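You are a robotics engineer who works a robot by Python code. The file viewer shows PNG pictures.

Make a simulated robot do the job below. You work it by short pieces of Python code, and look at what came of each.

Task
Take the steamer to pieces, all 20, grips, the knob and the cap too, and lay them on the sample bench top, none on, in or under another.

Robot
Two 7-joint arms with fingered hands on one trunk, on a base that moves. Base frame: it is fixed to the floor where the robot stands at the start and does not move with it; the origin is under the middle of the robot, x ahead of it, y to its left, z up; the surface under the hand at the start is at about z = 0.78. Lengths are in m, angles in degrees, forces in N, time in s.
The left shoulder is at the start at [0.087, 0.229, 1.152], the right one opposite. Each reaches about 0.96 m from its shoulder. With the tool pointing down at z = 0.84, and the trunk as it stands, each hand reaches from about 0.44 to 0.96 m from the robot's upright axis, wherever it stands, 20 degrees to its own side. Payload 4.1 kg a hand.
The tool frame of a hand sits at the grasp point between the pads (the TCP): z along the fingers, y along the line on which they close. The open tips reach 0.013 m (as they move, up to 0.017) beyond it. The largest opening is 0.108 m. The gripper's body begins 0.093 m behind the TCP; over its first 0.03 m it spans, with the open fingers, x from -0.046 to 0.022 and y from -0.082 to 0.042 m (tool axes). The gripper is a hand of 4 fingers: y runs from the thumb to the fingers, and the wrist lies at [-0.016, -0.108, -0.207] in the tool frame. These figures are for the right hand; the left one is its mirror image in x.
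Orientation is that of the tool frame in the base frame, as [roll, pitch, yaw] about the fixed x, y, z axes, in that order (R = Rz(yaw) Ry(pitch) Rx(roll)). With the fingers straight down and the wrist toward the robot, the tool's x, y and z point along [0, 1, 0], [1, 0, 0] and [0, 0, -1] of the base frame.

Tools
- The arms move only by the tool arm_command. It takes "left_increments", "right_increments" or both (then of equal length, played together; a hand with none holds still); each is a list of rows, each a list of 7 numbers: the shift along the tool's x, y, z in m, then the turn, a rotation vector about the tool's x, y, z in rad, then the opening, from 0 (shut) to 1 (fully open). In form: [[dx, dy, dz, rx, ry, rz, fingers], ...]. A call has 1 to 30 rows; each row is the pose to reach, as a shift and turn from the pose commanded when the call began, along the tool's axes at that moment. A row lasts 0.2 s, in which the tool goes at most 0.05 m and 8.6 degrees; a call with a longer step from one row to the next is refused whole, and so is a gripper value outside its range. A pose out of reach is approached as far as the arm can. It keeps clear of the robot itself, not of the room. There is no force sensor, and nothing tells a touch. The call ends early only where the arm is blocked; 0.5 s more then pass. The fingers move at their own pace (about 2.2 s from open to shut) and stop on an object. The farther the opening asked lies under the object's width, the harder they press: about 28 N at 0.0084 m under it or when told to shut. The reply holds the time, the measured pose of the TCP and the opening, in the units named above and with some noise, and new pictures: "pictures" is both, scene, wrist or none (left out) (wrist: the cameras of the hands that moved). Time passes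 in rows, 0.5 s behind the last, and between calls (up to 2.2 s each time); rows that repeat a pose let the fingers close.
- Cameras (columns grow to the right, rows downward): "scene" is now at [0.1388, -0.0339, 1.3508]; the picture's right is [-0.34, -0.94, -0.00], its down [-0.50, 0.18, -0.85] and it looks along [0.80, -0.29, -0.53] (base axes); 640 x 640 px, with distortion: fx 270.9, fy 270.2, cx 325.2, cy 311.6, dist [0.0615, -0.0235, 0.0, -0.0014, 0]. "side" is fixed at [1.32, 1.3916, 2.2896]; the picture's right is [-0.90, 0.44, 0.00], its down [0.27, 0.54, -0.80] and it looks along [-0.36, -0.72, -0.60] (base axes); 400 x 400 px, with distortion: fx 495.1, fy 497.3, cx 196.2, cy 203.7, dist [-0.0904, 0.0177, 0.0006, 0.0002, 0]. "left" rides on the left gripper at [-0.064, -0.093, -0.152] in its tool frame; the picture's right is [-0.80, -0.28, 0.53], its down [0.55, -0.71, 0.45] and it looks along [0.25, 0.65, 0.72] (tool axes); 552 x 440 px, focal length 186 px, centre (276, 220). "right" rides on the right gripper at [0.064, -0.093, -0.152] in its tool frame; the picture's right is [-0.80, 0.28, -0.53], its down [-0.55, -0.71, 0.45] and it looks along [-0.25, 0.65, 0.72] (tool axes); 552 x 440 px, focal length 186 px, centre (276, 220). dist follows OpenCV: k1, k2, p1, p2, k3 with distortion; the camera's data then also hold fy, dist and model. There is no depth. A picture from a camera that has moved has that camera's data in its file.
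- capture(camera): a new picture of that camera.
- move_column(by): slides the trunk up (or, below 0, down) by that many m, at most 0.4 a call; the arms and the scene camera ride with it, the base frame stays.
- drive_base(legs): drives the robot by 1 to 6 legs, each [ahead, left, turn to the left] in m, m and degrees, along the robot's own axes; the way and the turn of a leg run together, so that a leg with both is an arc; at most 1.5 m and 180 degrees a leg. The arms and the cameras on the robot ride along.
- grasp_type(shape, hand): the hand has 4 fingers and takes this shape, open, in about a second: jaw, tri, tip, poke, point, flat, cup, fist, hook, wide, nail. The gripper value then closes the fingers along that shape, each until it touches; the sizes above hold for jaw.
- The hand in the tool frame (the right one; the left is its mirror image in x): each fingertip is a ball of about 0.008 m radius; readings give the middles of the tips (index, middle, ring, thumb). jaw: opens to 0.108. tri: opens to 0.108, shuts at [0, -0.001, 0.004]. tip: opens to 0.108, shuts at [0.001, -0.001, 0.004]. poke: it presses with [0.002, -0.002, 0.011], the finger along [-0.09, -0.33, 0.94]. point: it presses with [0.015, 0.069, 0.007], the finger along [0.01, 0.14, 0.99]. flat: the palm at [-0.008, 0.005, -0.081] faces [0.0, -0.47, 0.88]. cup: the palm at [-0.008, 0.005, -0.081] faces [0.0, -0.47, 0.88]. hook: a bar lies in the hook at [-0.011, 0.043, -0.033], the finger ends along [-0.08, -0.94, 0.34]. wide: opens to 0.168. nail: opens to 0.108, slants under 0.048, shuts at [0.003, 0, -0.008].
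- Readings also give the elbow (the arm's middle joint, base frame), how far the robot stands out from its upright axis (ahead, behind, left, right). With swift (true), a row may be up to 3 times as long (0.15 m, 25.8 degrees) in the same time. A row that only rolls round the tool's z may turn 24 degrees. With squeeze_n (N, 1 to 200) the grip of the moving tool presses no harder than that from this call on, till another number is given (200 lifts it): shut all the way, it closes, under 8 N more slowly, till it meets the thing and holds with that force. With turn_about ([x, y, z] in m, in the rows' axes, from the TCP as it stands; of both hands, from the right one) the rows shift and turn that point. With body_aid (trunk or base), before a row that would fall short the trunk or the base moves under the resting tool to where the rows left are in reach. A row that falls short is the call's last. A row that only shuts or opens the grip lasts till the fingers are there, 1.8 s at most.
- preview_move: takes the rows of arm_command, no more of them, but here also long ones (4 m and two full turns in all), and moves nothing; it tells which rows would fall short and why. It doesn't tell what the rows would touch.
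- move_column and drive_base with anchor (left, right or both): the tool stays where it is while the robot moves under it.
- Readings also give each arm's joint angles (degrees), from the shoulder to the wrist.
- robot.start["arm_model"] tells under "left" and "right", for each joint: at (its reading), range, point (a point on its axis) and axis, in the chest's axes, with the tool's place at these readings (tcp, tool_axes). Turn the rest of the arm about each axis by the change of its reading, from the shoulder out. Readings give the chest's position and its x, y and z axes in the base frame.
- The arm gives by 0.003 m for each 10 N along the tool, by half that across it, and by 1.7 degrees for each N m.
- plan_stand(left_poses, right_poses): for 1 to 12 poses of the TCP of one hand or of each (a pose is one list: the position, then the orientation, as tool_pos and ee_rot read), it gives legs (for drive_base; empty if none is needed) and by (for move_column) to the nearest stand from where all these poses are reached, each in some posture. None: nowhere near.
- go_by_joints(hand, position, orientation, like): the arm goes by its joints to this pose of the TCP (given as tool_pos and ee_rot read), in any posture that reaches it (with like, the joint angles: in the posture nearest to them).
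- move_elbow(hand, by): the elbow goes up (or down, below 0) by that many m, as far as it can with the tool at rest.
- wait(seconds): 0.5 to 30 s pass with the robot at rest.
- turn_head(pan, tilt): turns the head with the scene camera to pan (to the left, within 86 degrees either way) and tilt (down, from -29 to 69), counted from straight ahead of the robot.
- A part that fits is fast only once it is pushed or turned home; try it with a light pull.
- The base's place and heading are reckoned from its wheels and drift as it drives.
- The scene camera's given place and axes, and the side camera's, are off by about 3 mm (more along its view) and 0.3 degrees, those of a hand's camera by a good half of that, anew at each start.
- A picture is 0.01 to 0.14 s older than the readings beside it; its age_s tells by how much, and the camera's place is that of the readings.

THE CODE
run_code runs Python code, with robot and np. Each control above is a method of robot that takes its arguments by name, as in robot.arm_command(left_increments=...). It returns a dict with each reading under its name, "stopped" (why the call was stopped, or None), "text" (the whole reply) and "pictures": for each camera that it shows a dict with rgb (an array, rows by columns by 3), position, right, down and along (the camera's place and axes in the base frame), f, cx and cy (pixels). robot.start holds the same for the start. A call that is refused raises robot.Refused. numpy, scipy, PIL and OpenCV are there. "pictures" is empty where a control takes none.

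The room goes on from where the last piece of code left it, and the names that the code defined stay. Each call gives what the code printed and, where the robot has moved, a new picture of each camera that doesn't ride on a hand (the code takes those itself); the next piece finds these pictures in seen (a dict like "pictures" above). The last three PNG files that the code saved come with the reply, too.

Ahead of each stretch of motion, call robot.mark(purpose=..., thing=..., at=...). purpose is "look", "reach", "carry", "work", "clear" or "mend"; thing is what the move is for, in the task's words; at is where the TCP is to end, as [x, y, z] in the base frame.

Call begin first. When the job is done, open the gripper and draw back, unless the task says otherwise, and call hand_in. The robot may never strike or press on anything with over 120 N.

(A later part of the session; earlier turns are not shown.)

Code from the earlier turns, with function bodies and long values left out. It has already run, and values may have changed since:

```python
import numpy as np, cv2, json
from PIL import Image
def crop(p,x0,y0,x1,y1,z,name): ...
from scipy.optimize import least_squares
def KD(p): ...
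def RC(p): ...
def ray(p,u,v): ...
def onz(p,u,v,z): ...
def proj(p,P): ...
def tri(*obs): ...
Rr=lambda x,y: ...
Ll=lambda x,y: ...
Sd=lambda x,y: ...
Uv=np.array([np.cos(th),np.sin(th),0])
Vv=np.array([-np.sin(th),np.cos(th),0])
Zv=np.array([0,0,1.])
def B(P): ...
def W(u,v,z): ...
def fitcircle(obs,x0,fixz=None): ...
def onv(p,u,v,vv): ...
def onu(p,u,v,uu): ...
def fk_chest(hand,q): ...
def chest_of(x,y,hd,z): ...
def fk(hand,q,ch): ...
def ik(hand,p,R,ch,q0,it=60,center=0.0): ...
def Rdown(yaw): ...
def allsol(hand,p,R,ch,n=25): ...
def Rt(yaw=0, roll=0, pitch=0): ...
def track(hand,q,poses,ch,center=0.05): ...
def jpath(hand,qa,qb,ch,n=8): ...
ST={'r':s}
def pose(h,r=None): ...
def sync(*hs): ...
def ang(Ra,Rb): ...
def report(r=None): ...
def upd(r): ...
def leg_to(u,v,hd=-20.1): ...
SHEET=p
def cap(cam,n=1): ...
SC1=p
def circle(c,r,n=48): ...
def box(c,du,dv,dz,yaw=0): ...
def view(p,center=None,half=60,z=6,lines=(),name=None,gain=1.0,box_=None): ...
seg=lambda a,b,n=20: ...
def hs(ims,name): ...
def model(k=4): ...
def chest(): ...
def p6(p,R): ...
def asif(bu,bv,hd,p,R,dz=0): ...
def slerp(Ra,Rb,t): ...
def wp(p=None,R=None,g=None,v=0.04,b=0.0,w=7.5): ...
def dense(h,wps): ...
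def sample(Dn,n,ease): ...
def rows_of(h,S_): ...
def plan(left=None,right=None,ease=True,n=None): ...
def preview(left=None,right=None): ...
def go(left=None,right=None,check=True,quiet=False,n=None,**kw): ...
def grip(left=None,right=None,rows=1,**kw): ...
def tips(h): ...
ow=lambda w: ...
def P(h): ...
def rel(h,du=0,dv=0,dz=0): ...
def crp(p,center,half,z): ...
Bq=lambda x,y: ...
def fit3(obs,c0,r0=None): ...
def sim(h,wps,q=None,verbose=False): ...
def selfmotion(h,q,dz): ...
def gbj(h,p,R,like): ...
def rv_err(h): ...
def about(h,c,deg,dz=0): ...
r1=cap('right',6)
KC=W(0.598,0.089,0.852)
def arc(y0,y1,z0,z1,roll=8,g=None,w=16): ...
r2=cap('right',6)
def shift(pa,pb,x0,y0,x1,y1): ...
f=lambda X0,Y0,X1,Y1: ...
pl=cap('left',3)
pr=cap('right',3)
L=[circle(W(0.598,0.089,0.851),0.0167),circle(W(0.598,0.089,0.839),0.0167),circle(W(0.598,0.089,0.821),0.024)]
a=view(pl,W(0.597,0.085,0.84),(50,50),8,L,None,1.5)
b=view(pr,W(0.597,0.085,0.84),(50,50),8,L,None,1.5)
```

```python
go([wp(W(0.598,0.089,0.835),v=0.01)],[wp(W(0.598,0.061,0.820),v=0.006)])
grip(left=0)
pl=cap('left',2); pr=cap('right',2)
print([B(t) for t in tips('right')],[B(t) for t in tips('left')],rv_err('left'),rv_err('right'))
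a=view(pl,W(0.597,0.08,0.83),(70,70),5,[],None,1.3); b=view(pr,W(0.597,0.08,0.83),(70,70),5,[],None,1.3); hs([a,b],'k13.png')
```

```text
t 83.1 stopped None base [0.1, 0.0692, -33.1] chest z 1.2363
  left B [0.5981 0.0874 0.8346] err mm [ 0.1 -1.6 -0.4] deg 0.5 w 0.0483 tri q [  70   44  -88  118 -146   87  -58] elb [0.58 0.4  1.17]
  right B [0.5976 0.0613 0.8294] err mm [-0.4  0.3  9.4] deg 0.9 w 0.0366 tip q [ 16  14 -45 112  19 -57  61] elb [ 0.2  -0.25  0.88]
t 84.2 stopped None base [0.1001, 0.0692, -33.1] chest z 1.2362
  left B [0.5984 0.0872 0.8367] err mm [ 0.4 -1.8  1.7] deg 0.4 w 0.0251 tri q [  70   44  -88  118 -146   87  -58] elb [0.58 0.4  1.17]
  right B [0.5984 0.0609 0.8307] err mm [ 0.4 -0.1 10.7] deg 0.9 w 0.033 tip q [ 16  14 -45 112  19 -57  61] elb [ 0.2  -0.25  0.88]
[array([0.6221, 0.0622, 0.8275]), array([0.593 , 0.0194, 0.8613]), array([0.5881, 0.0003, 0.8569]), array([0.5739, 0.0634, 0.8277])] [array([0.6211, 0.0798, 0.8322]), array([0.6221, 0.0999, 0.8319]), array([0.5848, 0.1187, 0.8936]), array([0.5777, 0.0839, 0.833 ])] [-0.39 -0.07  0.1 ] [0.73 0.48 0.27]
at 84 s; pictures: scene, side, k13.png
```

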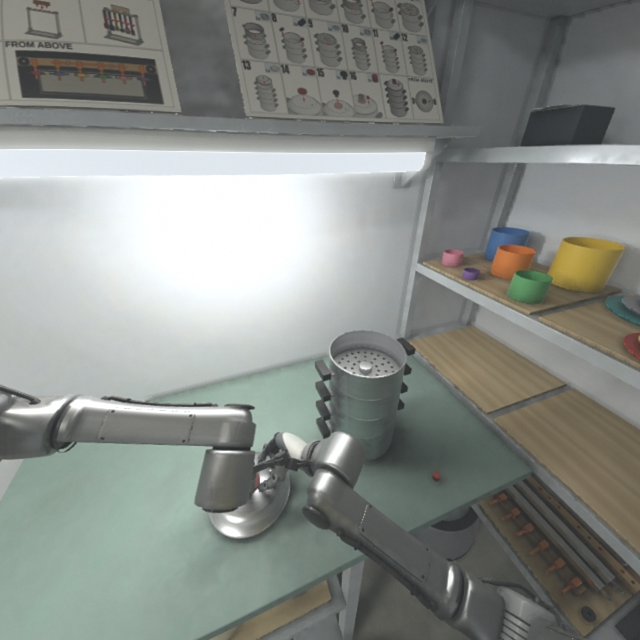

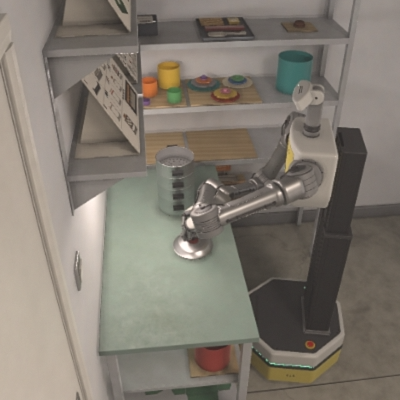

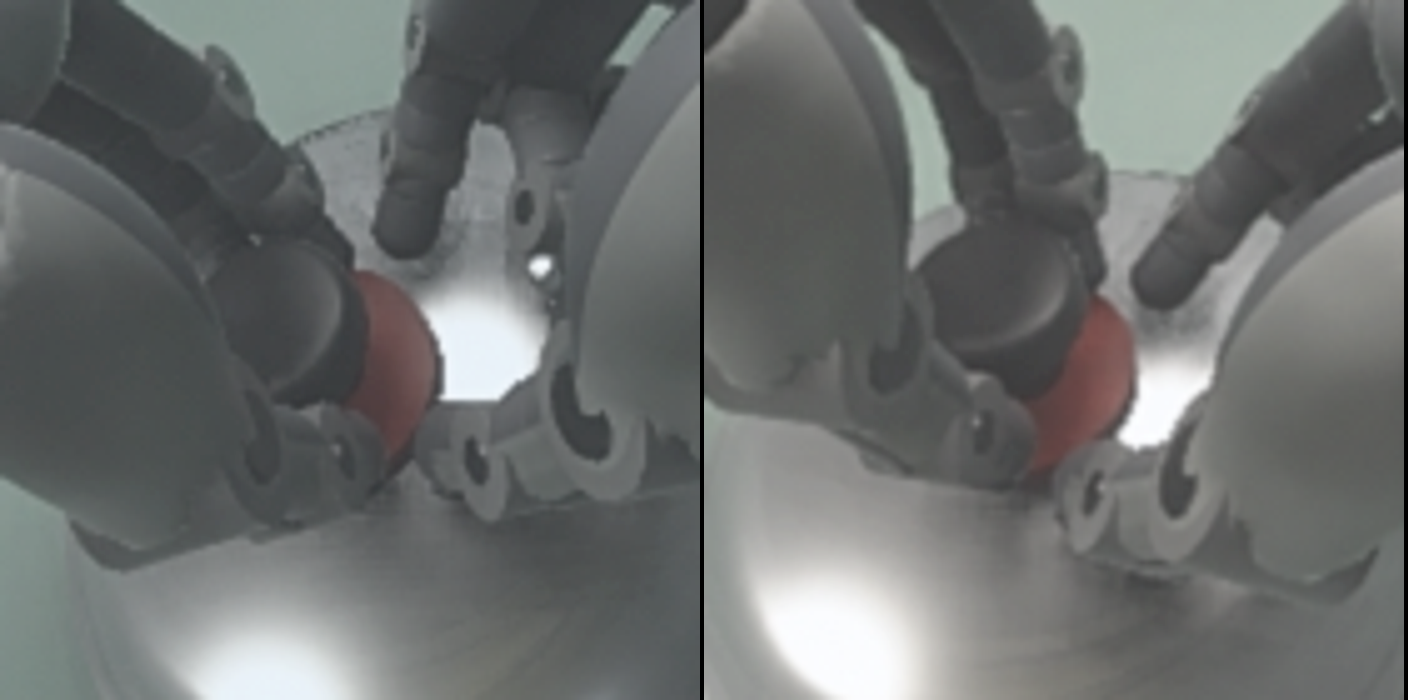

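```python
robot.mark(purpose='work',thing='pull the knob off',at=W(0.598,0.089,0.865).tolist())
go([wp(rel('left',dz=0.013),v=0.0025)])
pl=cap('left',2); pr=cap('right',2)
print([B(t) for t in tips('right')],[B(t) for t in tips('left')],rv_err('left'),rv_err('right'))
a=view(pl,W(0.597,0.08,0.83),(100,100),4,[],None,1.3); b=view(pr,W(0.597,0.08,0.83),(100,100),4,[],None,1.3); hs([a,b],'k14.png')
```

```text
t 86.1 stopped None base [0.1001, 0.0692, -33.1] chest z 1.2353
  left B [0.5987 0.0877 0.8406] err mm [ 0.7 -1.3 -7.4] deg 0.6 w 0.0229 tri q [  70   44  -88  119 -146   88  -58] elb [0.58 0.4  1.18]
  right B [0.6007 0.0603 0.8309] err mm [ 2.7 -0.7 10.9] deg 1.3 w 0.0331 tip q [ 16  14 -45 112  20 -57  61] elb [ 0.2  -0.25  0.88]
[array([0.6243, 0.0618, 0.8277]), array([0.5954, 0.0186, 0.8612]), array([ 0.5905, -0.0004,  0.8566]), array([0.5765, 0.0629, 0.8282])] [array([0.6177, 0.082 , 0.8381]), array([0.6219, 0.1018, 0.8355]), array([0.5882, 0.1204, 0.9077]), array([0.5797, 0.0857, 0.838 ])] [-0.13 -0.43 -0.36] [1.13 0.53 0.44]
at 86 s; pictures: scene, side, k14.png
```

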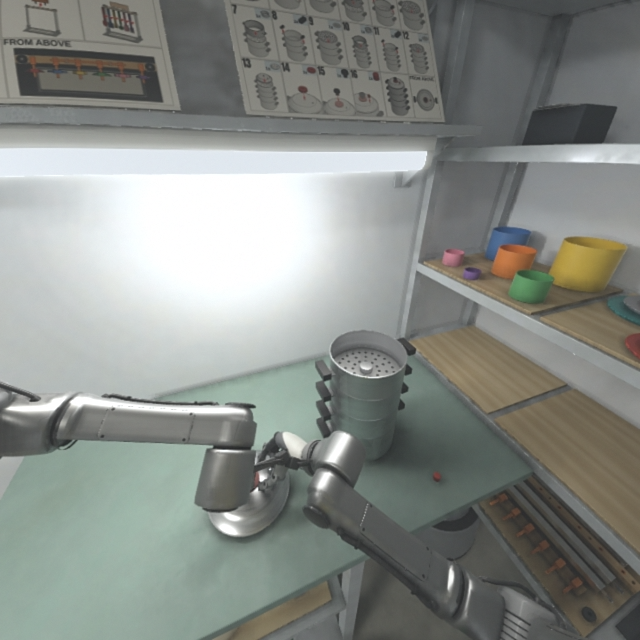

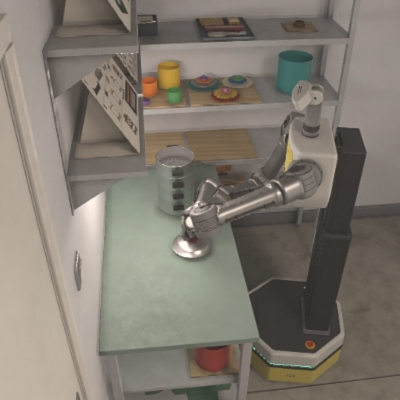

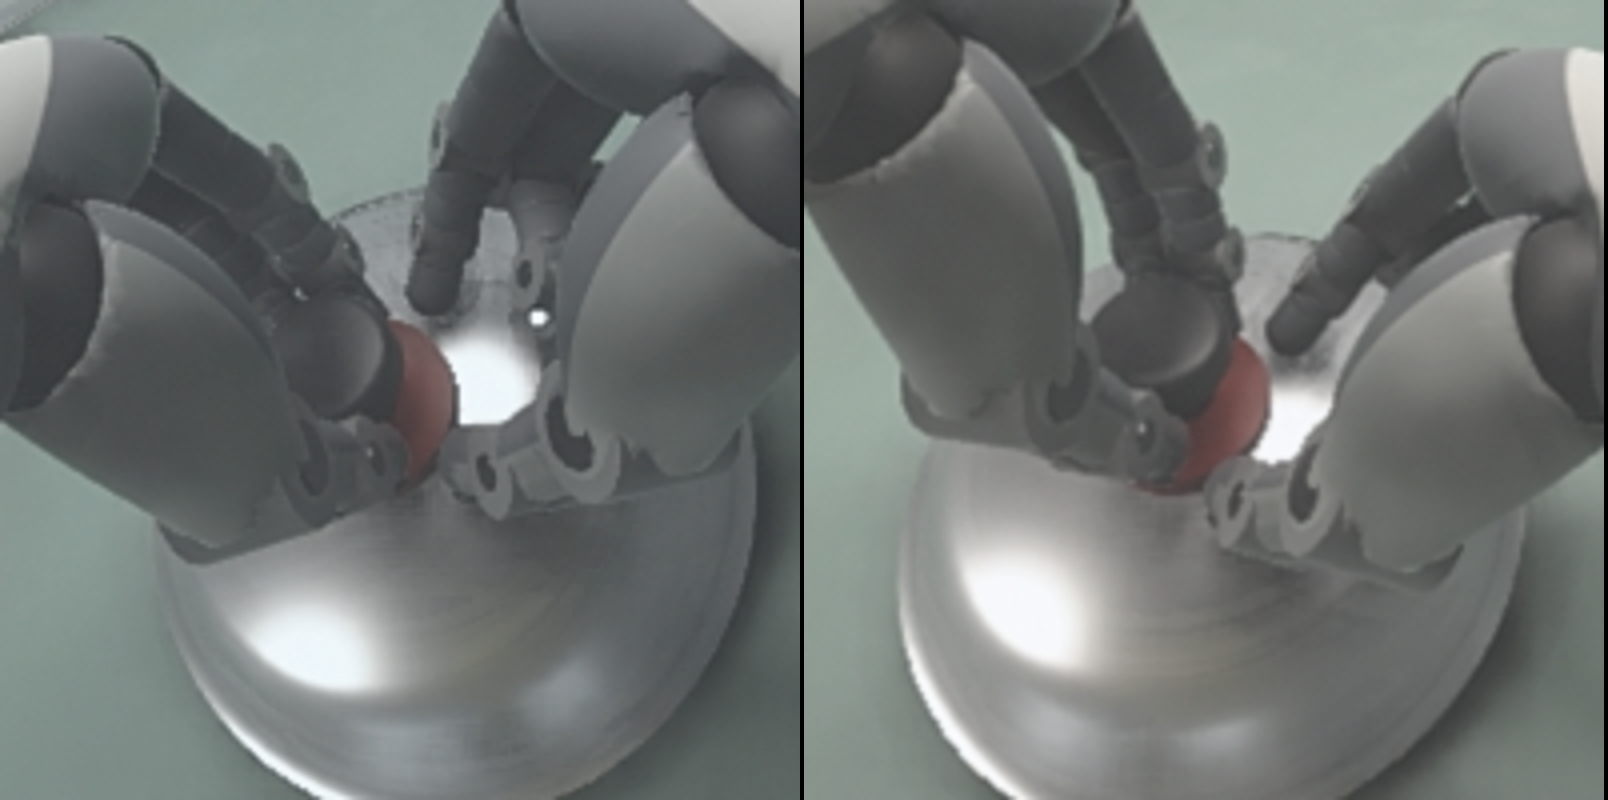

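```python
print('cams',B(pl['position']),B(pr['position']))
pc=P('left')
go([wp(pc,Rt(-10,6),w=5)]); print(rv_err('left'),ST['r']['left_fingertips'])
go([wp(pc,Rt(10,6),w=5)]); print(rv_err('left'),ST['r']['left_fingertips'])
pl=cap('left',2); pr=cap('right',2)
a=view(pl,W(0.597,0.08,0.83),(100,100),4,[],None,1.3); b=view(pr,W(0.597,0.08,0.83),(100,100),4,[],None,1.3); hs([a,b],'k15.png')
```

```text
cams [0.5145 0.0262 0.9986] [0.5047 0.0093 0.9872]
t 87.6 stopped None base [0.1001, 0.0692, -33.1] chest z 1.2353
  left B [0.5982 0.0883 0.8416] err mm [ 0.2 -0.7 -6.4] deg 0.6 w 0.0231 tri q [  72   50  -92  121 -148   72  -73] elb [0.57 0.43 1.2 ]
  right B [0.6006 0.0603 0.8325] err mm [ 2.6 -0.7 12.5] deg 0.8 w 0.0355 tip q [ 16  14 -45 112  19 -57  61] elb [ 0.2  -0.25  0.88]
[ 0.32 -0.46 -0.06] [[-0.0085, 0.0177, 0.0036], [0.0105, 0.0252, 0.0042], [0.0265, -0.0044, -0.0704], [0.0017, -0.0182, 0.0025]]
t 89.1 stopped None base [0.1001, 0.0693, -33.1] chest z 1.2353
  left B [0.599  0.0891 0.8427] err mm [ 1.   0.1 -5.3] deg 0.6 w 0.0233 tri q [  70   44  -88  119 -146   88  -58] elb [0.58 0.4  1.18]
  right B [0.5996 0.0601 0.8308] err mm [ 1.6 -0.9 10.8] deg 0.8 w 0.0308 tip q [ 16  14 -45 112  19 -57  61] elb [ 0.19 -0.25  0.88]
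[ 0.3  -0.55 -0.14] [[-0.0095, 0.0193, 0.0036], [0.0105, 0.0263, 0.0042], [0.0265, -0.0044, -0.0704], [0.0017, -0.0182, 0.0025]]
at 89 s; pictures: scene, side, k15.png
```

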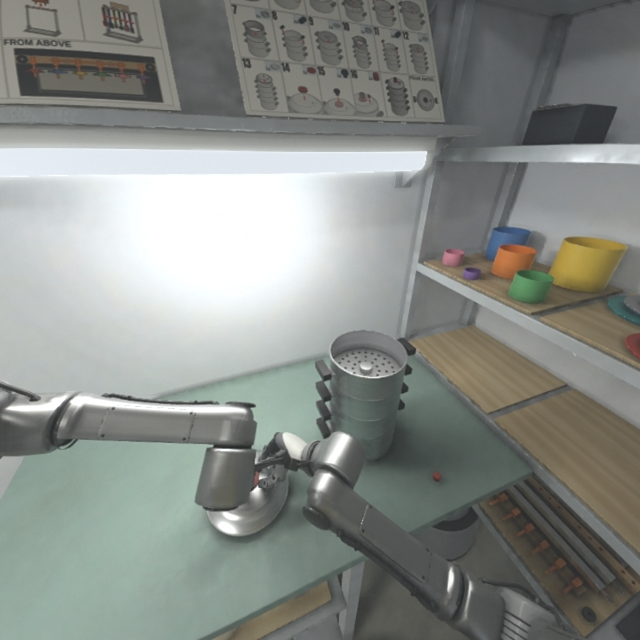

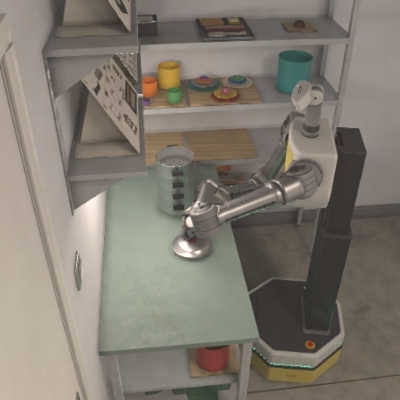

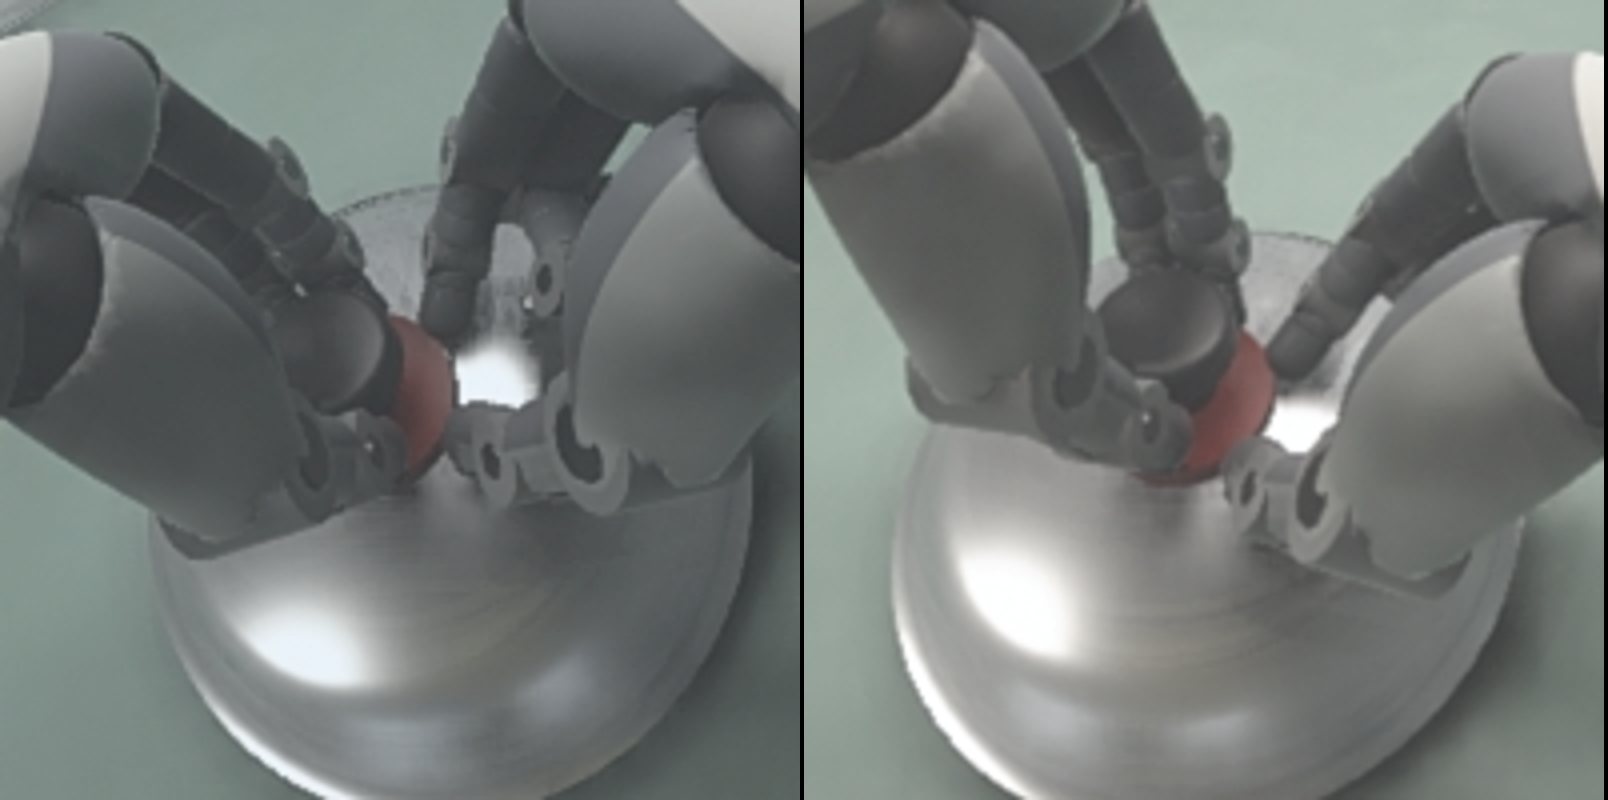

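```python
go([wp(rel('left',dz=-0.011),v=0.004)],[wp(rel('right',dz=0.005),v=0.002)])
ps=cap('scene',10)
def enh(p,bx,z):
    im=np.array(Image.fromarray(p['rgb']).crop(bx).resize(((bx[2]-bx[0])*z,(bx[3]-bx[1])*z),Image.LANCZOS)).astype(float)
    g=im.mean(2,keepdims=True); im=g+(im-g)*2.2
    return np.clip((im-30)*255/125,0,255).astype(np.uint8)
a=enh(SC1,(352,60,462,118),14); b=enh(ps,(280,62,390,120),14)
Image.fromarray(np.vstack([a,b])).save('s1.png')
Image.fromarray(np.vstack([enh(SHEET,(215,0,415,115),7),np.pad(enh(SHEET,(0,120,190,200),7),((0,0),(0,70),(0,0)))])).save('s2.png')
```

```text
t 90.4 stopped None base [0.1001, 0.0692, -33.1] chest z 1.2354
  left B [0.6001 0.0877 0.8362] err mm [ 2.1 -1.3 -0.8] deg 0.5 w 0.024 tri q [  70   44  -88  118 -146   87  -58] elb [0.58 0.4  1.18]
  right B [0.6002 0.0597 0.83  ] err mm [ 2.2 -1.3  5. ] deg 0.5 w 0.0316 tip q [ 16  14 -45 112  18 -57  61] elb [ 0.2  -0.25  0.88]
at 90 s; pictures: scene, side, s1.png, s2.png
```

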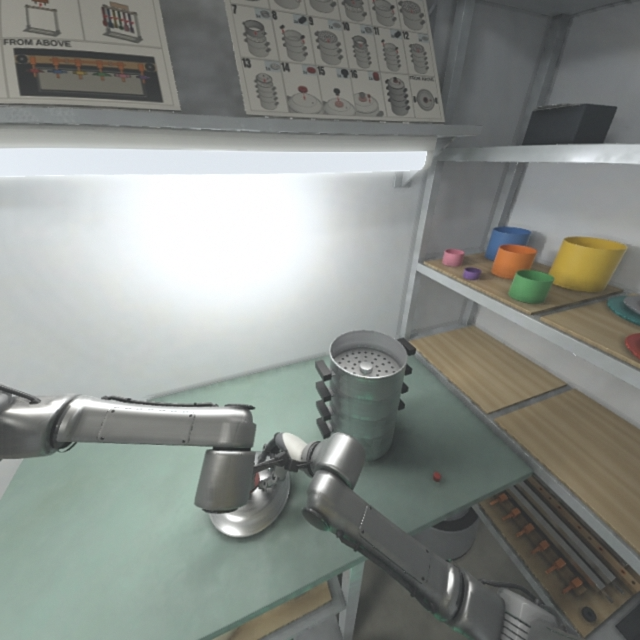

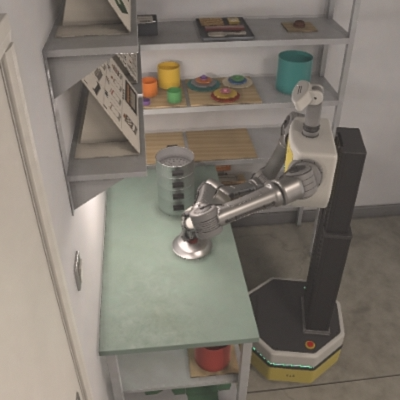

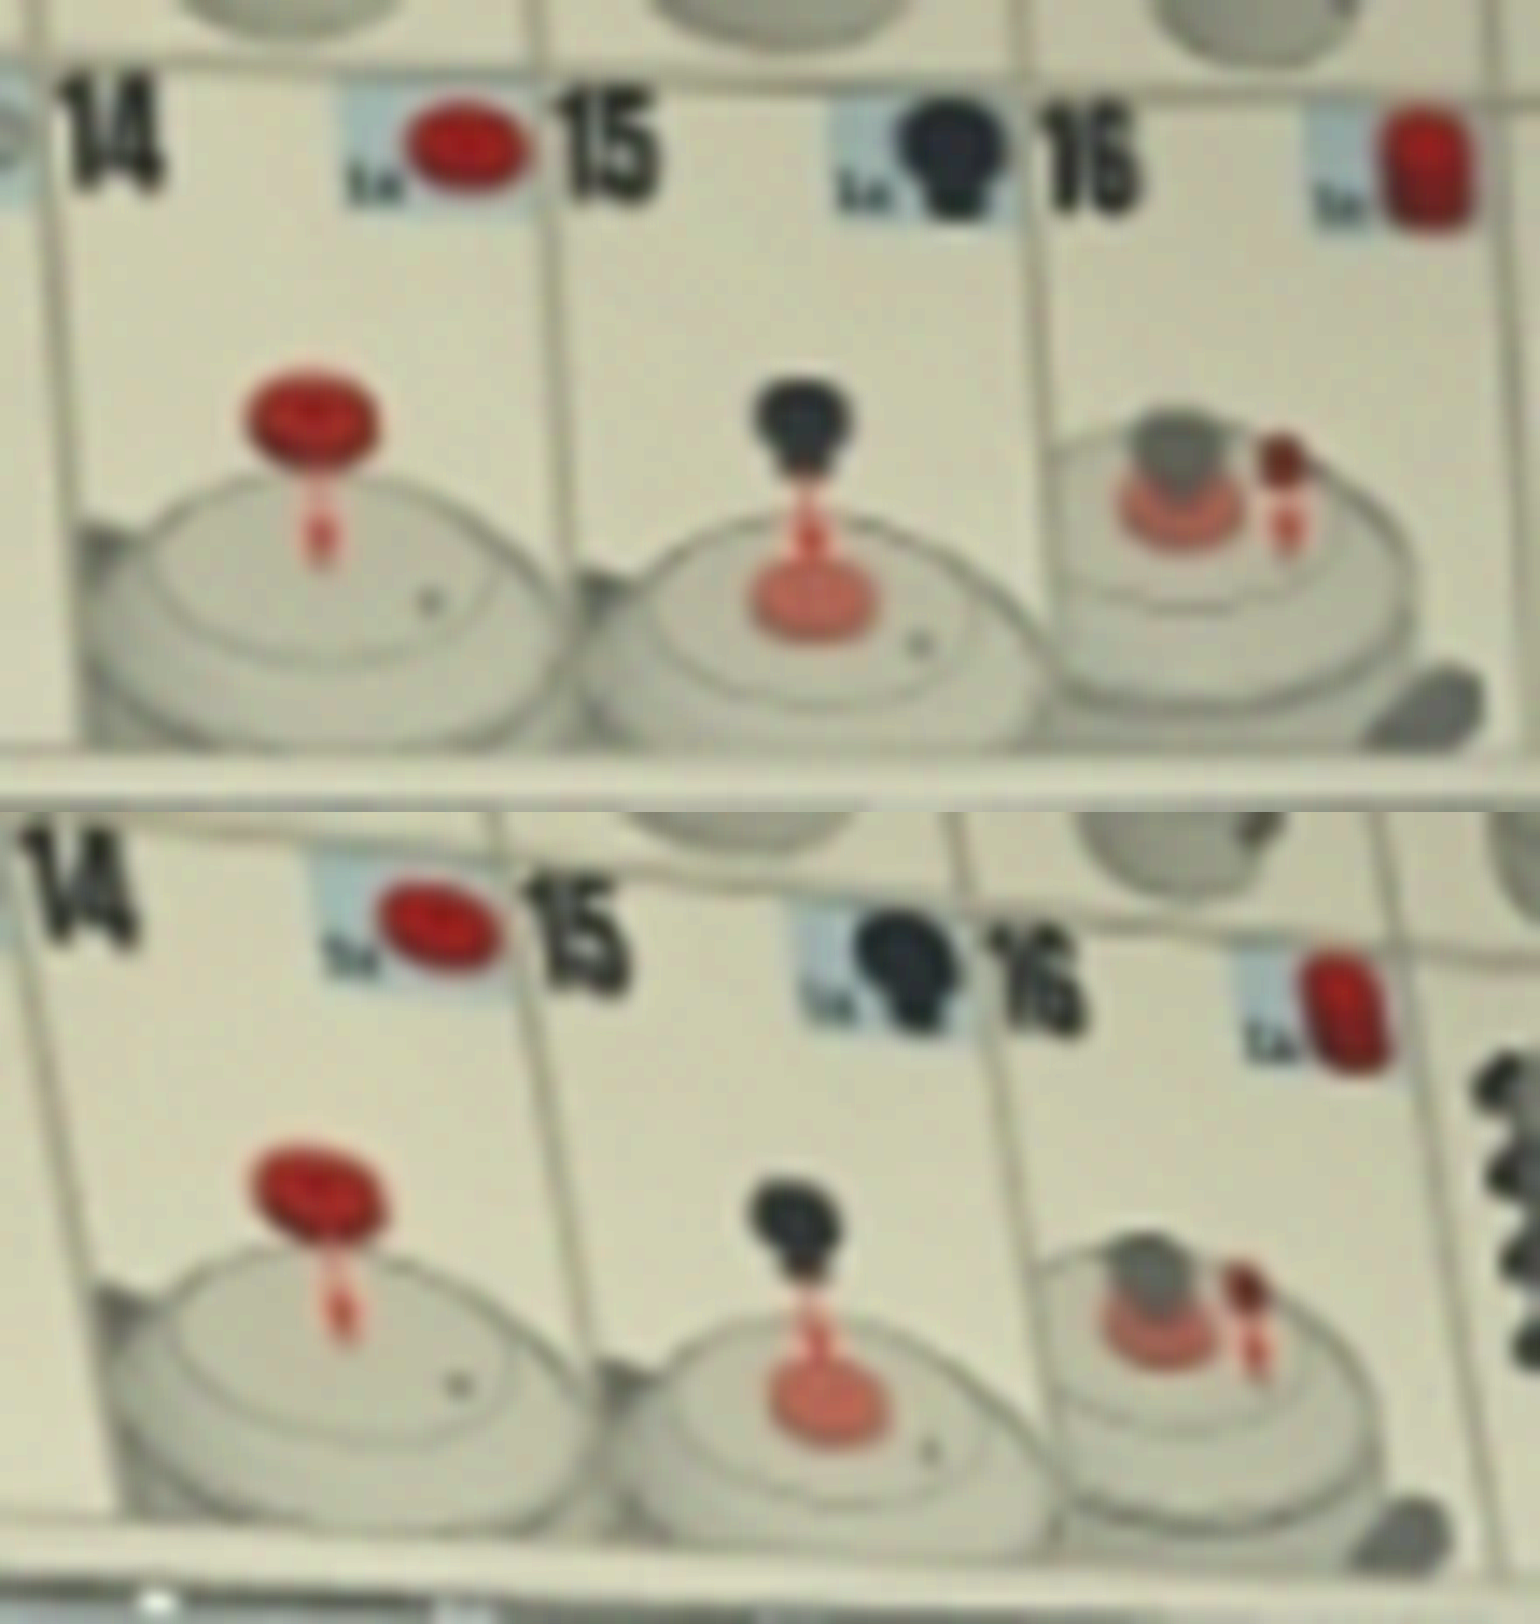

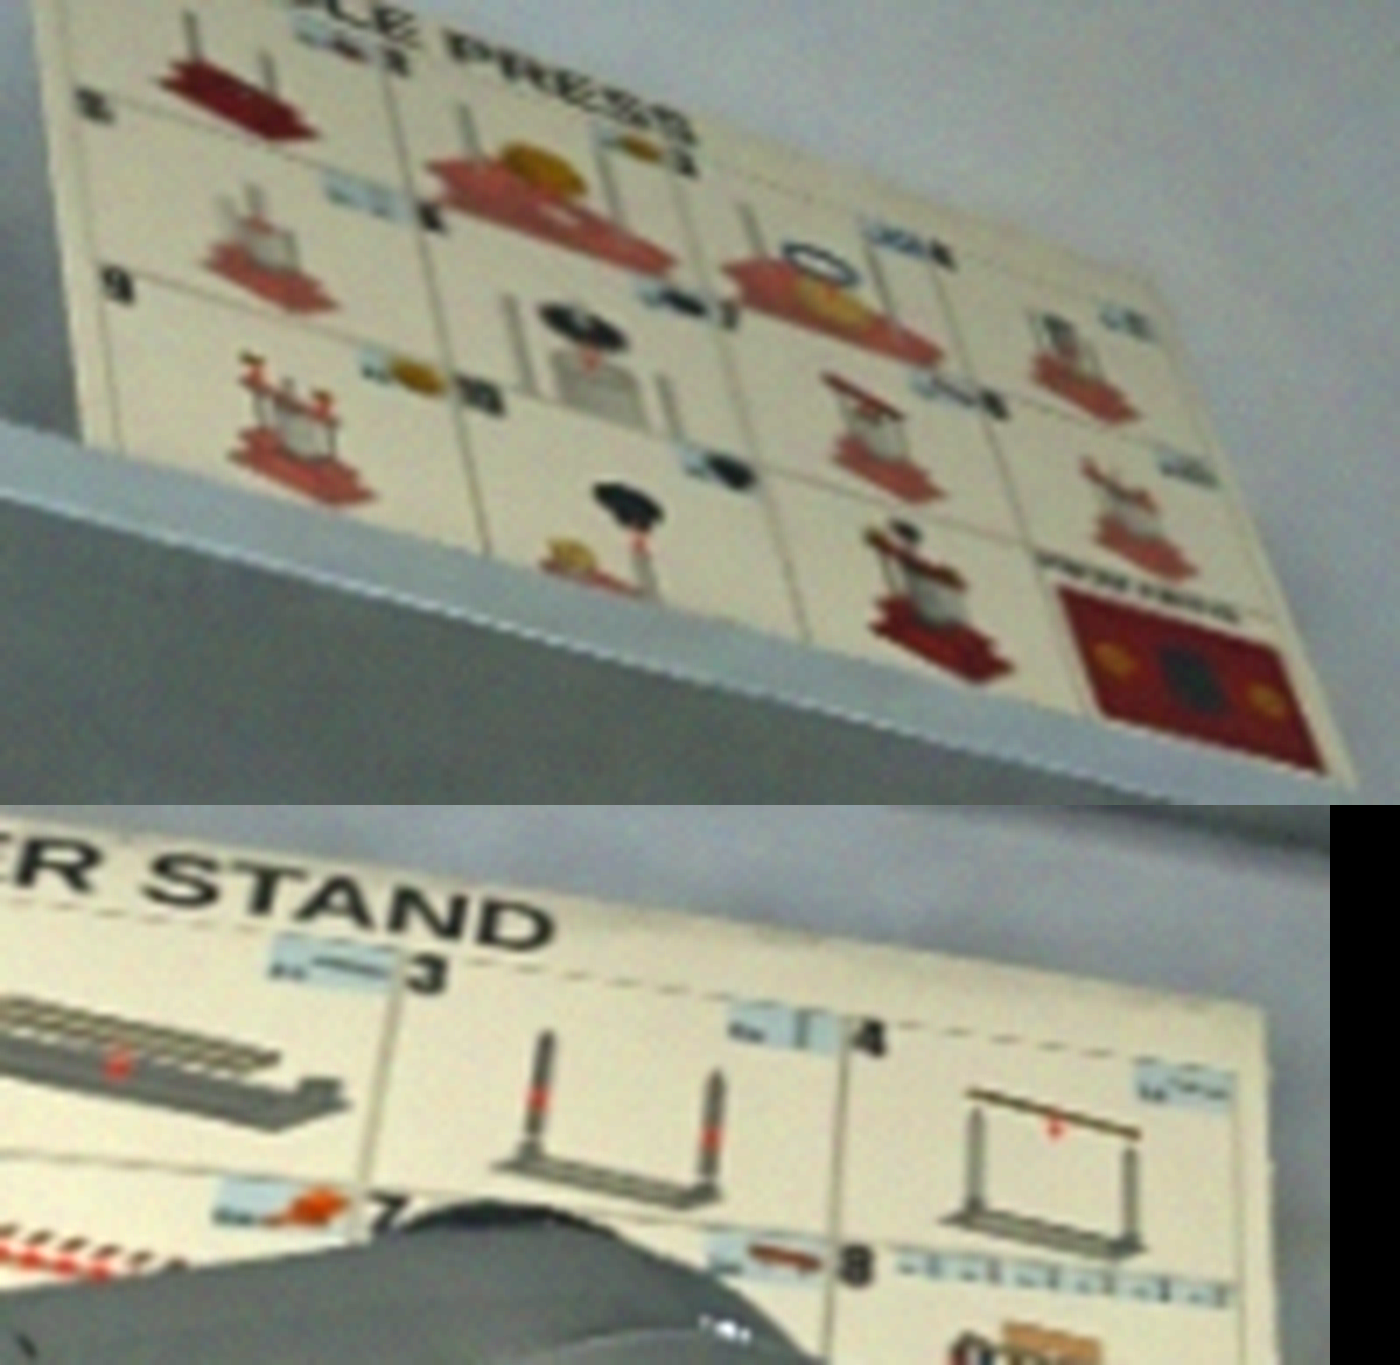

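```python
robot.mark(purpose='work',thing='unscrew the knob while the right hand holds the lid',at=W(0.598,0.089,0.847).tolist())
go(right=[wp(rel('right',dz=0.012),v=0.01,b=0.004),wp(W(0.598,0.036,0.837),Rt(-3,-42),ow(0.038),b=0.004),wp(W(0.598,0.036,0.823),v=0.008)],quiet=True)
KC=W(0.599,0.0885,0.846)
go([wp(W(0.599,0.0885,0.837),Rt(30,6),w=7)],quiet=True)
SHOTS=[]
def stroke(z0,z1):
    grip(left=ow(0.054))
    SHOTS.append((cap('left',5),cap('right',5)))
    go(arc(30,-105,z0,z0,roll=5),quiet=True)
    grip(left=0)
    go(arc(-105,30,z0,z1,roll=5))
stroke(0,0.0015); stroke(0.0005,0.0025)
pl=cap('left',5); pr=cap('right',5)
hs([view(p,W(0.597,0.08,0.84),(50,50),6,[],None,1.6) for p in (SHOTS[0][1],SHOTS[1][1],pr)],'k16.png')
```

```text
t 95.0 stopped None base [0.1, 0.0692, -33.1] chest z 1.2372
  left B [0.5982 0.0865 0.8369] err mm [-0.8 -2.  -0.1] deg 0.2 w 0.0557 tri q [  69   38  -86  113 -140   99  -44] elb [0.58 0.36 1.16]
  right B [0.5986 0.035  0.8296] err mm [ 0.6 -1.   6.6] deg 0.6 w 0.0368 tip q [ 16  18 -44 113  22 -56  61] elb [ 0.19 -0.27  0.88]
t 100.8 stopped None base [0.1001, 0.0692, -33.1] chest z 1.2361
  left B [0.5992 0.0876 0.8464] err mm [ 0.2 -0.9  0.4] deg 0.2 w 0.0284 tri q [ 106   34 -140   96 -152  -25 -118] elb [0.58 0.28 1.37]
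  right B [0.5984 0.0344 0.8306] err mm [ 0.4 -1.6  7.6] deg 0.6 w 0.0382 tip q [ 16  17 -44 113  22 -56  61] elb [ 0.2  -0.27  0.89]
t 104.9 stopped None base [0.1, 0.0692, -33.1] chest z 1.2342
  left B [0.6003 0.0903 0.8478] err mm [1.3 1.8 0.3] deg 0.2 w 0.0233 tri q [  69   39  -84  113 -139  101  -45] elb [0.58 0.37 1.16]
  right B [0.5982 0.0355 0.8306] err mm [ 0.2 -0.5  7.6] deg 0.8 w 0.0385 tip q [ 16  18 -44 113  22 -57  61] elb [ 0.2  -0.27  0.88]
t 106.5 stopped None base [0.1, 0.0692, -33.1] chest z 1.2362
  left B [0.5985 0.0868 0.8477] err mm [-0.5 -1.7  0.2] deg 0.3 w 0.0543 tri q [  69   39  -84  113 -138  101  -46] elb [0.58 0.37 1.16]
  right B [0.5989 0.0344 0.831 ] err mm [ 0.9 -1.6  8. ] deg 0.8 w 0.0373 tip q [ 16  18 -44 113  22 -57  61] elb [ 0.2  -0.27  0.88]
t 112.3 stopped None base [0.1, 0.0692, -33.1] chest z 1.238
  left B [0.5989 0.0862 0.8469] err mm [-0.1 -2.3  0.4] deg 0.5 w 0.0265 tri q [ 106   33 -142   95 -150  -26 -120] elb [0.58 0.28 1.36]
  right B [0.5988 0.034  0.8314] err mm [ 0.8 -2.   8.4] deg 0.8 w 0.0344 tip q [ 16  18 -44 113  22 -56  61] elb [ 0.19 -0.27  0.89]
t 116.4 stopped None base [0.1001, 0.0692, -33.1] chest z 1.2386
  left B [0.5988 0.0903 0.8488] err mm [-0.2  1.8  0.3] deg 0.3 w 0.0193 tri q [  69   39  -84  113 -139  102  -46] elb [0.58 0.37 1.16]
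  right B [0.5988 0.0332 0.8295] err mm [ 0.8 -2.8  6.5] deg 0.7 w 0.0367 tip q [ 16  18 -44 113  22 -56  60] elb [ 0.2  -0.27  0.89]
at 116 s; pictures: scene, side, k16.png
```

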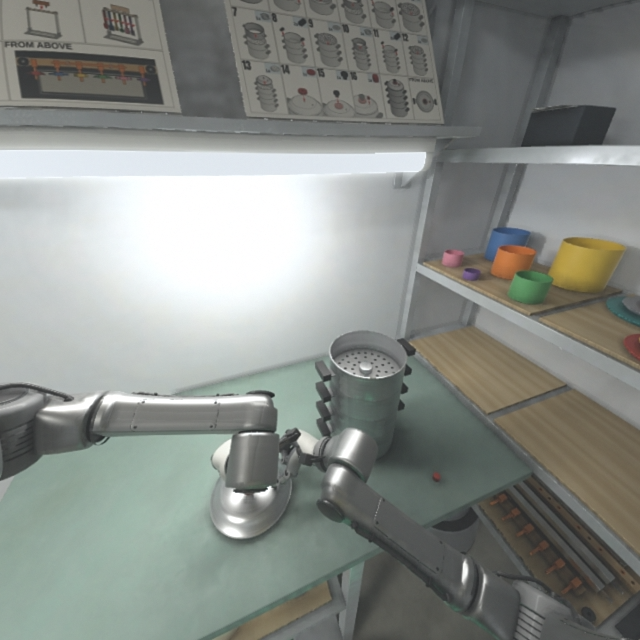

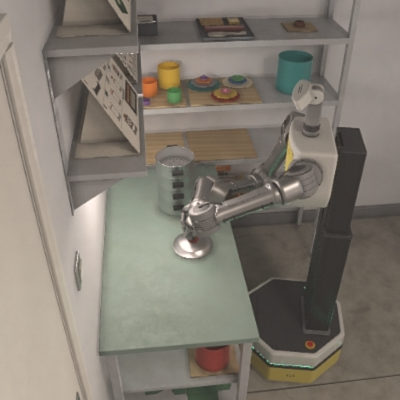

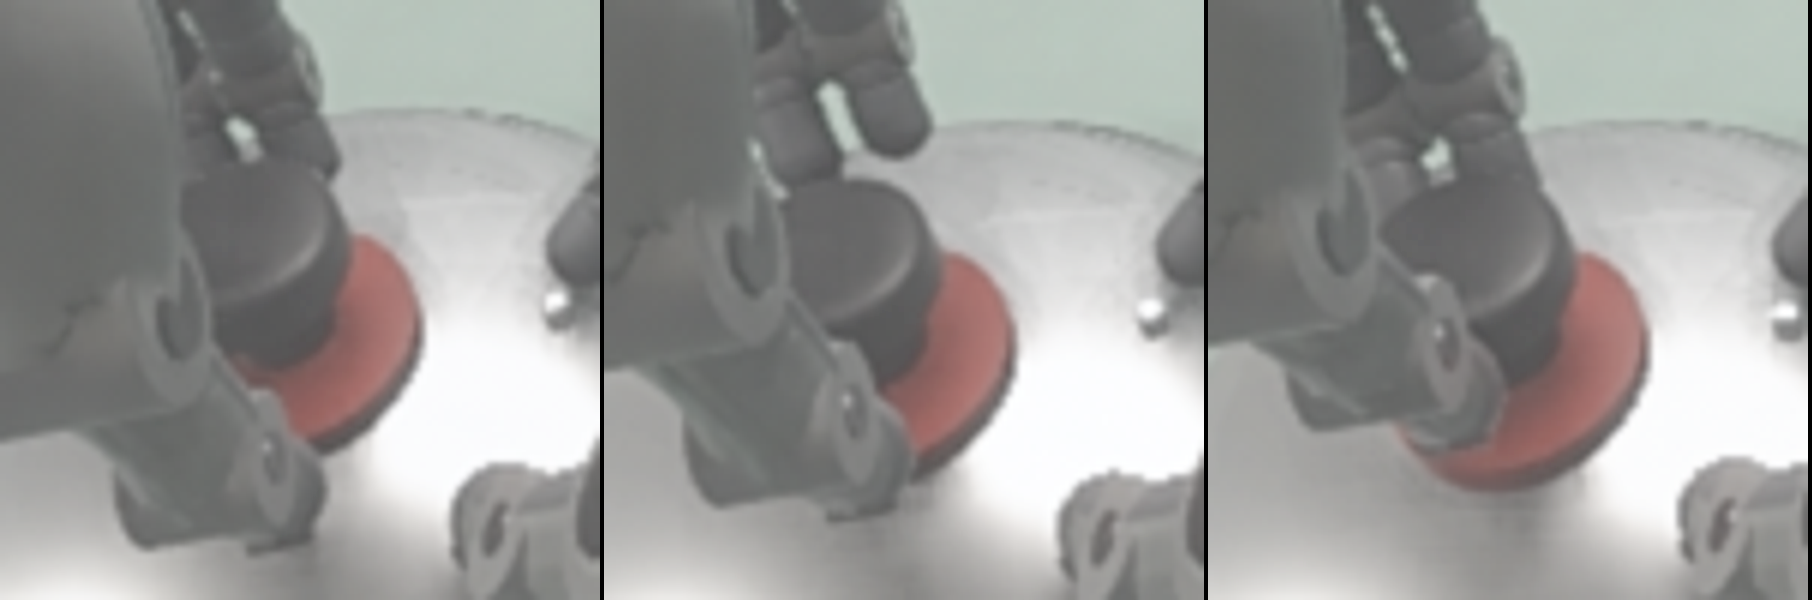

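```python
def edge_r(p,c,r,az,sgn=None,span=0.003):
    # sub-pixel edge offset (mm, along the outward radius) at azimuths az of a level circle
    out=[]; g=p['rgb'].astype(np.float32)
    for a in np.radians(az):
        d=W(np.cos(a),np.sin(a),0); t=np.linspace(-span,span,61); uv=proj(p,np.array(c)+np.outer(r+t,d))-0.5
        v=cv2.remap(g,uv[:,0].astype(np.float32)[None],uv[:,1].astype(np.float32)[None],cv2.INTER_CUBIC)[0]
        gr=np.linalg.norm(np.gradient(v,axis=0),axis=1); w=np.clip(gr-0.5*gr.max(),0,None); out.append((w*t).sum()/w.sum())
    return np.array(out)
def fit_edge(p,c,r,az,free=(0,1)):
    c=np.array(c,float)
    for it in range(4):
        e=edge_r(p,c,r,az); pts=[proj(p,c+(r+ei)*W(np.cos(a),np.sin(a),0))[0] for ei,a in zip(e,np.radians(az))]
        def f(x):
            cc=c+sum(xi*[Uv,Vv,Zv][k] for xi,k in zip(x,free)); return [np.linalg.norm(onz(p,*q,cc[2])-cc)-r for q in pts]
        s_=least_squares(f,np.zeros(len(free))); c=c+sum(xi*[Uv,Vv,Zv][k] for xi,k in zip(s_.x,free))
    return c,np.std(s_.fun)*1000
ims=[]
for n,p in (('r1',r1),('r2',r2),('s0',SHOTS[0][1]),('s1',SHOTS[1][1]),('now',pr)):
    cd,e1=fit_edge(p,W(0.599,0.0875,0.819),0.0245,np.arange(-140,-25,8))
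    ck,e2=fit_edge(p,np.r_[cd[:2],0.850],0.0172,np.arange(-45,-14,5),free=(2,))
    print(n,B(cd),round(e1,2),'knob z',round(ck[2],5),round(e2,2))
    ims.append(view(p,W(0.597,0.08,0.84),(30,35),6,[circle(cd,0.0245),circle(ck,0.0172)],None,1.6))
hs(ims,'k17.png'); print(ST['r']['left_fingertips'])
hs([view(p,W(0.597,0.085,0.84),(45,45),7,[],None,1.6) for p in (SHOTS[0][0],SHOTS[1][0],pl)],'k18.png')
```

```text
r1 [0.5972 0.0887 0.819 ] 0.4 knob z 0.86363 1.37
r2 [0.5978 0.0894 0.819 ] 0.5 knob z 0.85747 1.39
s0 [0.6006 0.0896 0.819 ] 0.39 knob z 0.85528 0.78
s1 [0.5952 0.0908 0.819 ] 0.44 knob z 0.85333 0.12
now [0.5971 0.0851 0.819 ] 0.43 knob z 0.86792 0.45
[[-0.0097, 0.0179, 0.0053], [0.0086, 0.0157, 0.004], [0.0266, -0.0044, -0.0706], [0.0018, -0.0251, 0.0026]]
at 116 s; pictures: k17.png, k18.png
```

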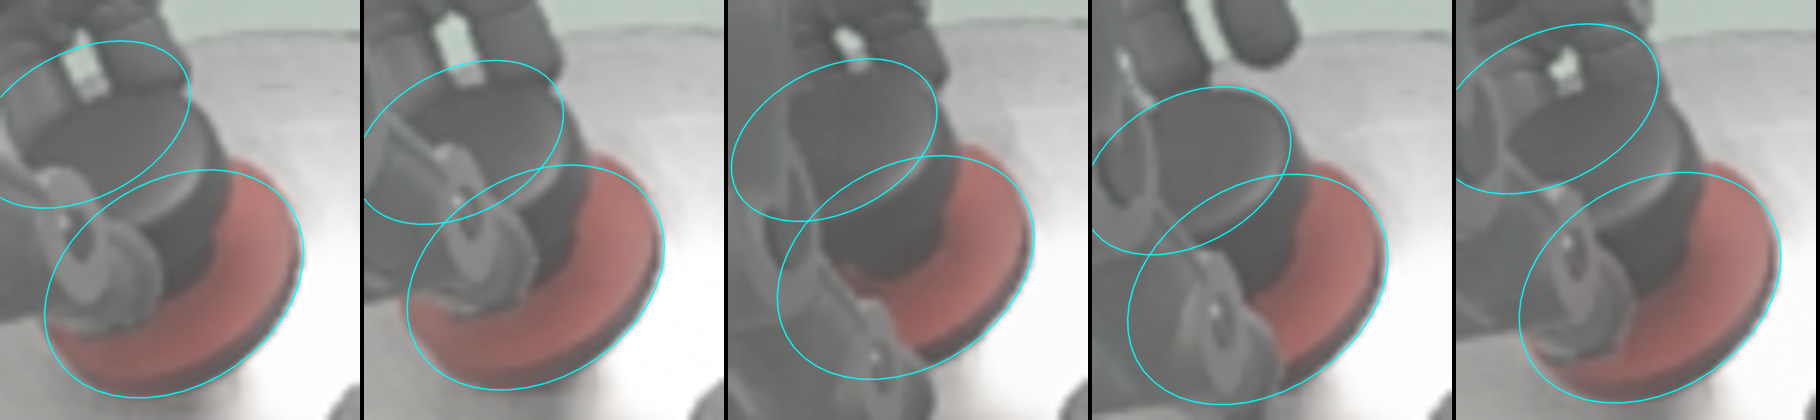

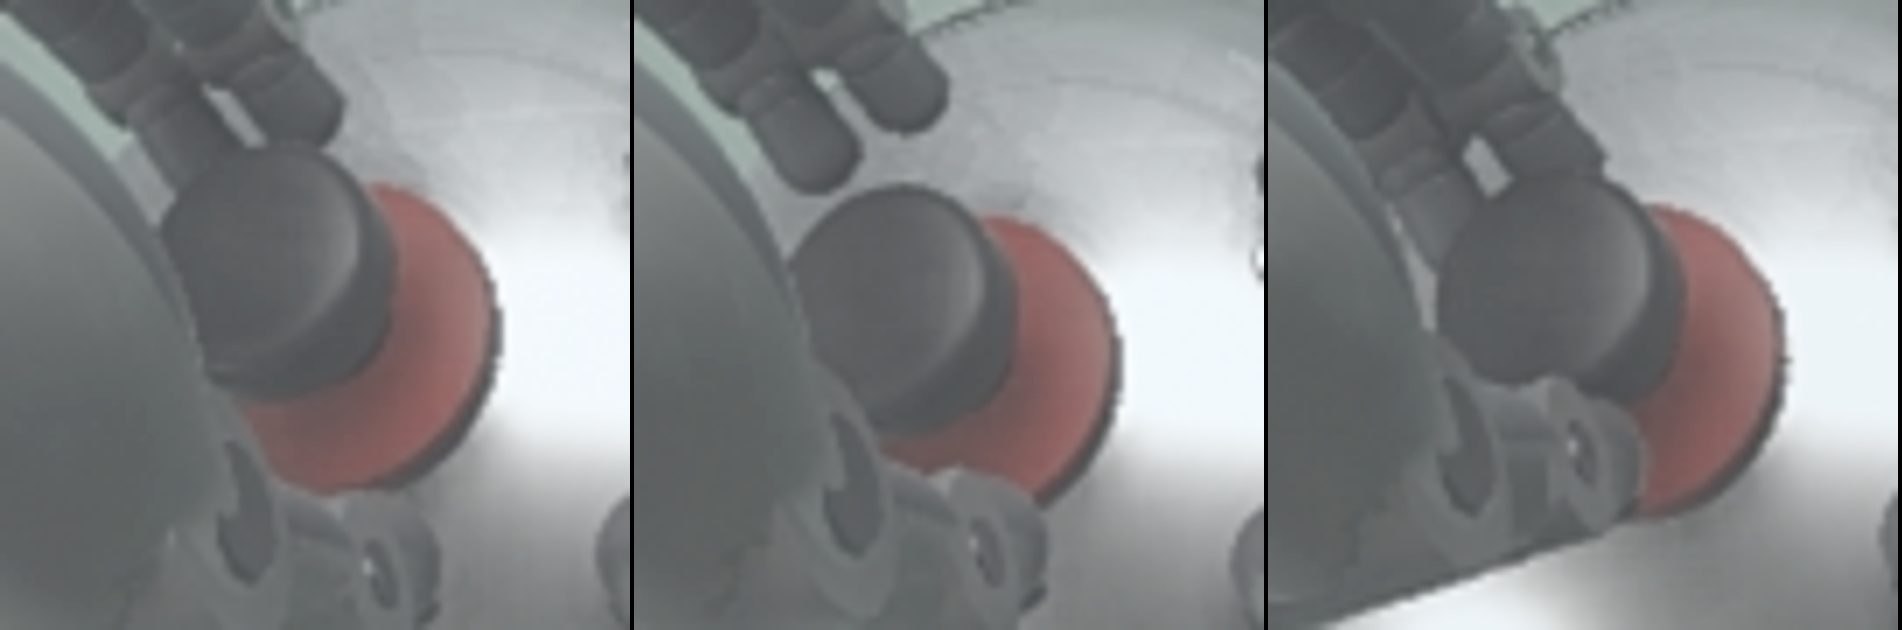

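```python
def shift2(pa,pb,bx,c0=(0,0),rng_=3,ch=0):
    A=pa['rgb'][...,ch].astype(np.float32); Bm=pb['rgb'][...,ch].astype(np.float32); x0,y0,x1,y1=bx
    ys,xs=np.mgrid[y0:y1,x0:x1].astype(np.float32); t=A[y0:y1,x0:x1]; t=(t-t.mean())/t.std(); best=(-1,0,0)
    for st,rg in ((0.5,rng_),(0.05,0.6)):
        cx,cy=(c0 if st==0.5 else best[1:])
        for dx in np.arange(-rg,rg+1e-6,st)+cx:
            for dy in np.arange(-rg,rg+1e-6,st)+cy:
                w=cv2.remap(Bm,xs+np.float32(dx),ys+np.float32(dy),cv2.INTER_CUBIC); c=((w-w.mean())/w.std()*t).mean()
                if c>best[0]: best=(c,dx,dy)
    return np.round(best,2)
ref=SHOTS[1][1]
u,v=proj(ref,W(0.597,0.08,0.84))[0]; x0,y0=int(u-50),int(v-50)
f=lambda X0,Y0,X1,Y1:(x0+(X0-604)//6,y0+Y0//6,x0+(X1-604)//6,y0+Y1//6)
for n,p in (('r1 40deg',r1),('r2 175',r2),('s0 171',SHOTS[0][1]),('s1 306',ref),('now 441',pr)):
    d=shift2(ref,p,f(955,240,1030,430),rng_=7,ch=1); k=shift2(ref,p,f(890,215,945,320),d[1:],ch=1); k2=shift2(ref,p,f(900,285,960,375),d[1:],ch=0)
    print(n,'disc',d,'knob top edge-disc',k[0],(k-d)[1:].round(2),'knob low edge-disc',k2[0],(k2-d)[1:].round(2))
print('1 mm up =',(proj(ref,W(0.597,0.08,0.846))-proj(ref,W(0.597,0.08,0.845))).round(2))
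```

```text
r1 40deg disc [1.   2.25 0.7 ] knob top edge-disc 0.99 [1.05 0.25] knob low edge-disc 0.99 [0.75 0.8 ]
r2 175 disc [ 0.99  2.7  -1.65] knob top edge-disc 0.99 [1.  0.4] knob low edge-disc 1.0 [0.7  0.65]
s0 171 disc [ 1.   2.7 -3.3] knob top edge-disc 0.99 [ 0.65 -0.05] knob low edge-disc 0.99 [0.45 0.15]
s1 306 disc [1. 0. 0.] knob top edge-disc 1.0 [0. 0.] knob low edge-disc 1.0 [0. 0.]
now 441 disc [1.   2.85 0.1 ] knob top edge-disc 0.99 [ 0.45 -0.55] knob low edge-disc 0.99 [ 0.15 -0.05]
1 mm up = [[-0.33 -0.6 ]]
at 116 s; pictures: none, as the robot has not moved
```

```python
def knobrise(p):
    d=shift2(ref,p,f(955,240,1030,430),rng_=9,ch=1); k=shift2(ref,p,f(890,215,945,320),d[1:],rng_=5,ch=1); k2=shift2(ref,p,f(900,285,960,375),d[1:],rng_=5,ch=0)
    m=np.array([-0.33,-0.6]); print('disc',d,'rise mm',round((k-d)[1:]@m/(m@m),2),round((k2-d)[1:]@m/(m@m),2),k[0],k2[0])
go([wp(rel('left',dz=0.004),v=0.002)])
pr=cap('right',4); pl=cap('left',3); knobrise(pr)
hs([view(p,W(0.597,0.08,0.84),(50,50),6,[],None,1.6) for p in (pl,pr)],'k19.png')
```

```text
t 117.3 stopped None base [0.1, 0.0692, -33.1] chest z 1.2376
  left B [0.5993 0.0895 0.8499] err mm [ 0.3  1.  -2.6] deg 0.4 w 0.0192 tri q [  72   38  -87  113 -137  100  -44] elb [0.58 0.36 1.18]
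  right B [0.5981 0.0342 0.8292] err mm [ 0.1 -1.8  6.2] deg 0.7 w 0.0371 tip q [ 16  18 -44 113  22 -57  61] elb [ 0.19 -0.27  0.89]
disc [1.   3.05 0.2 ] rise mm 0.12 -0.3 0.99 0.99
at 117 s; pictures: scene, side, k19.png
```

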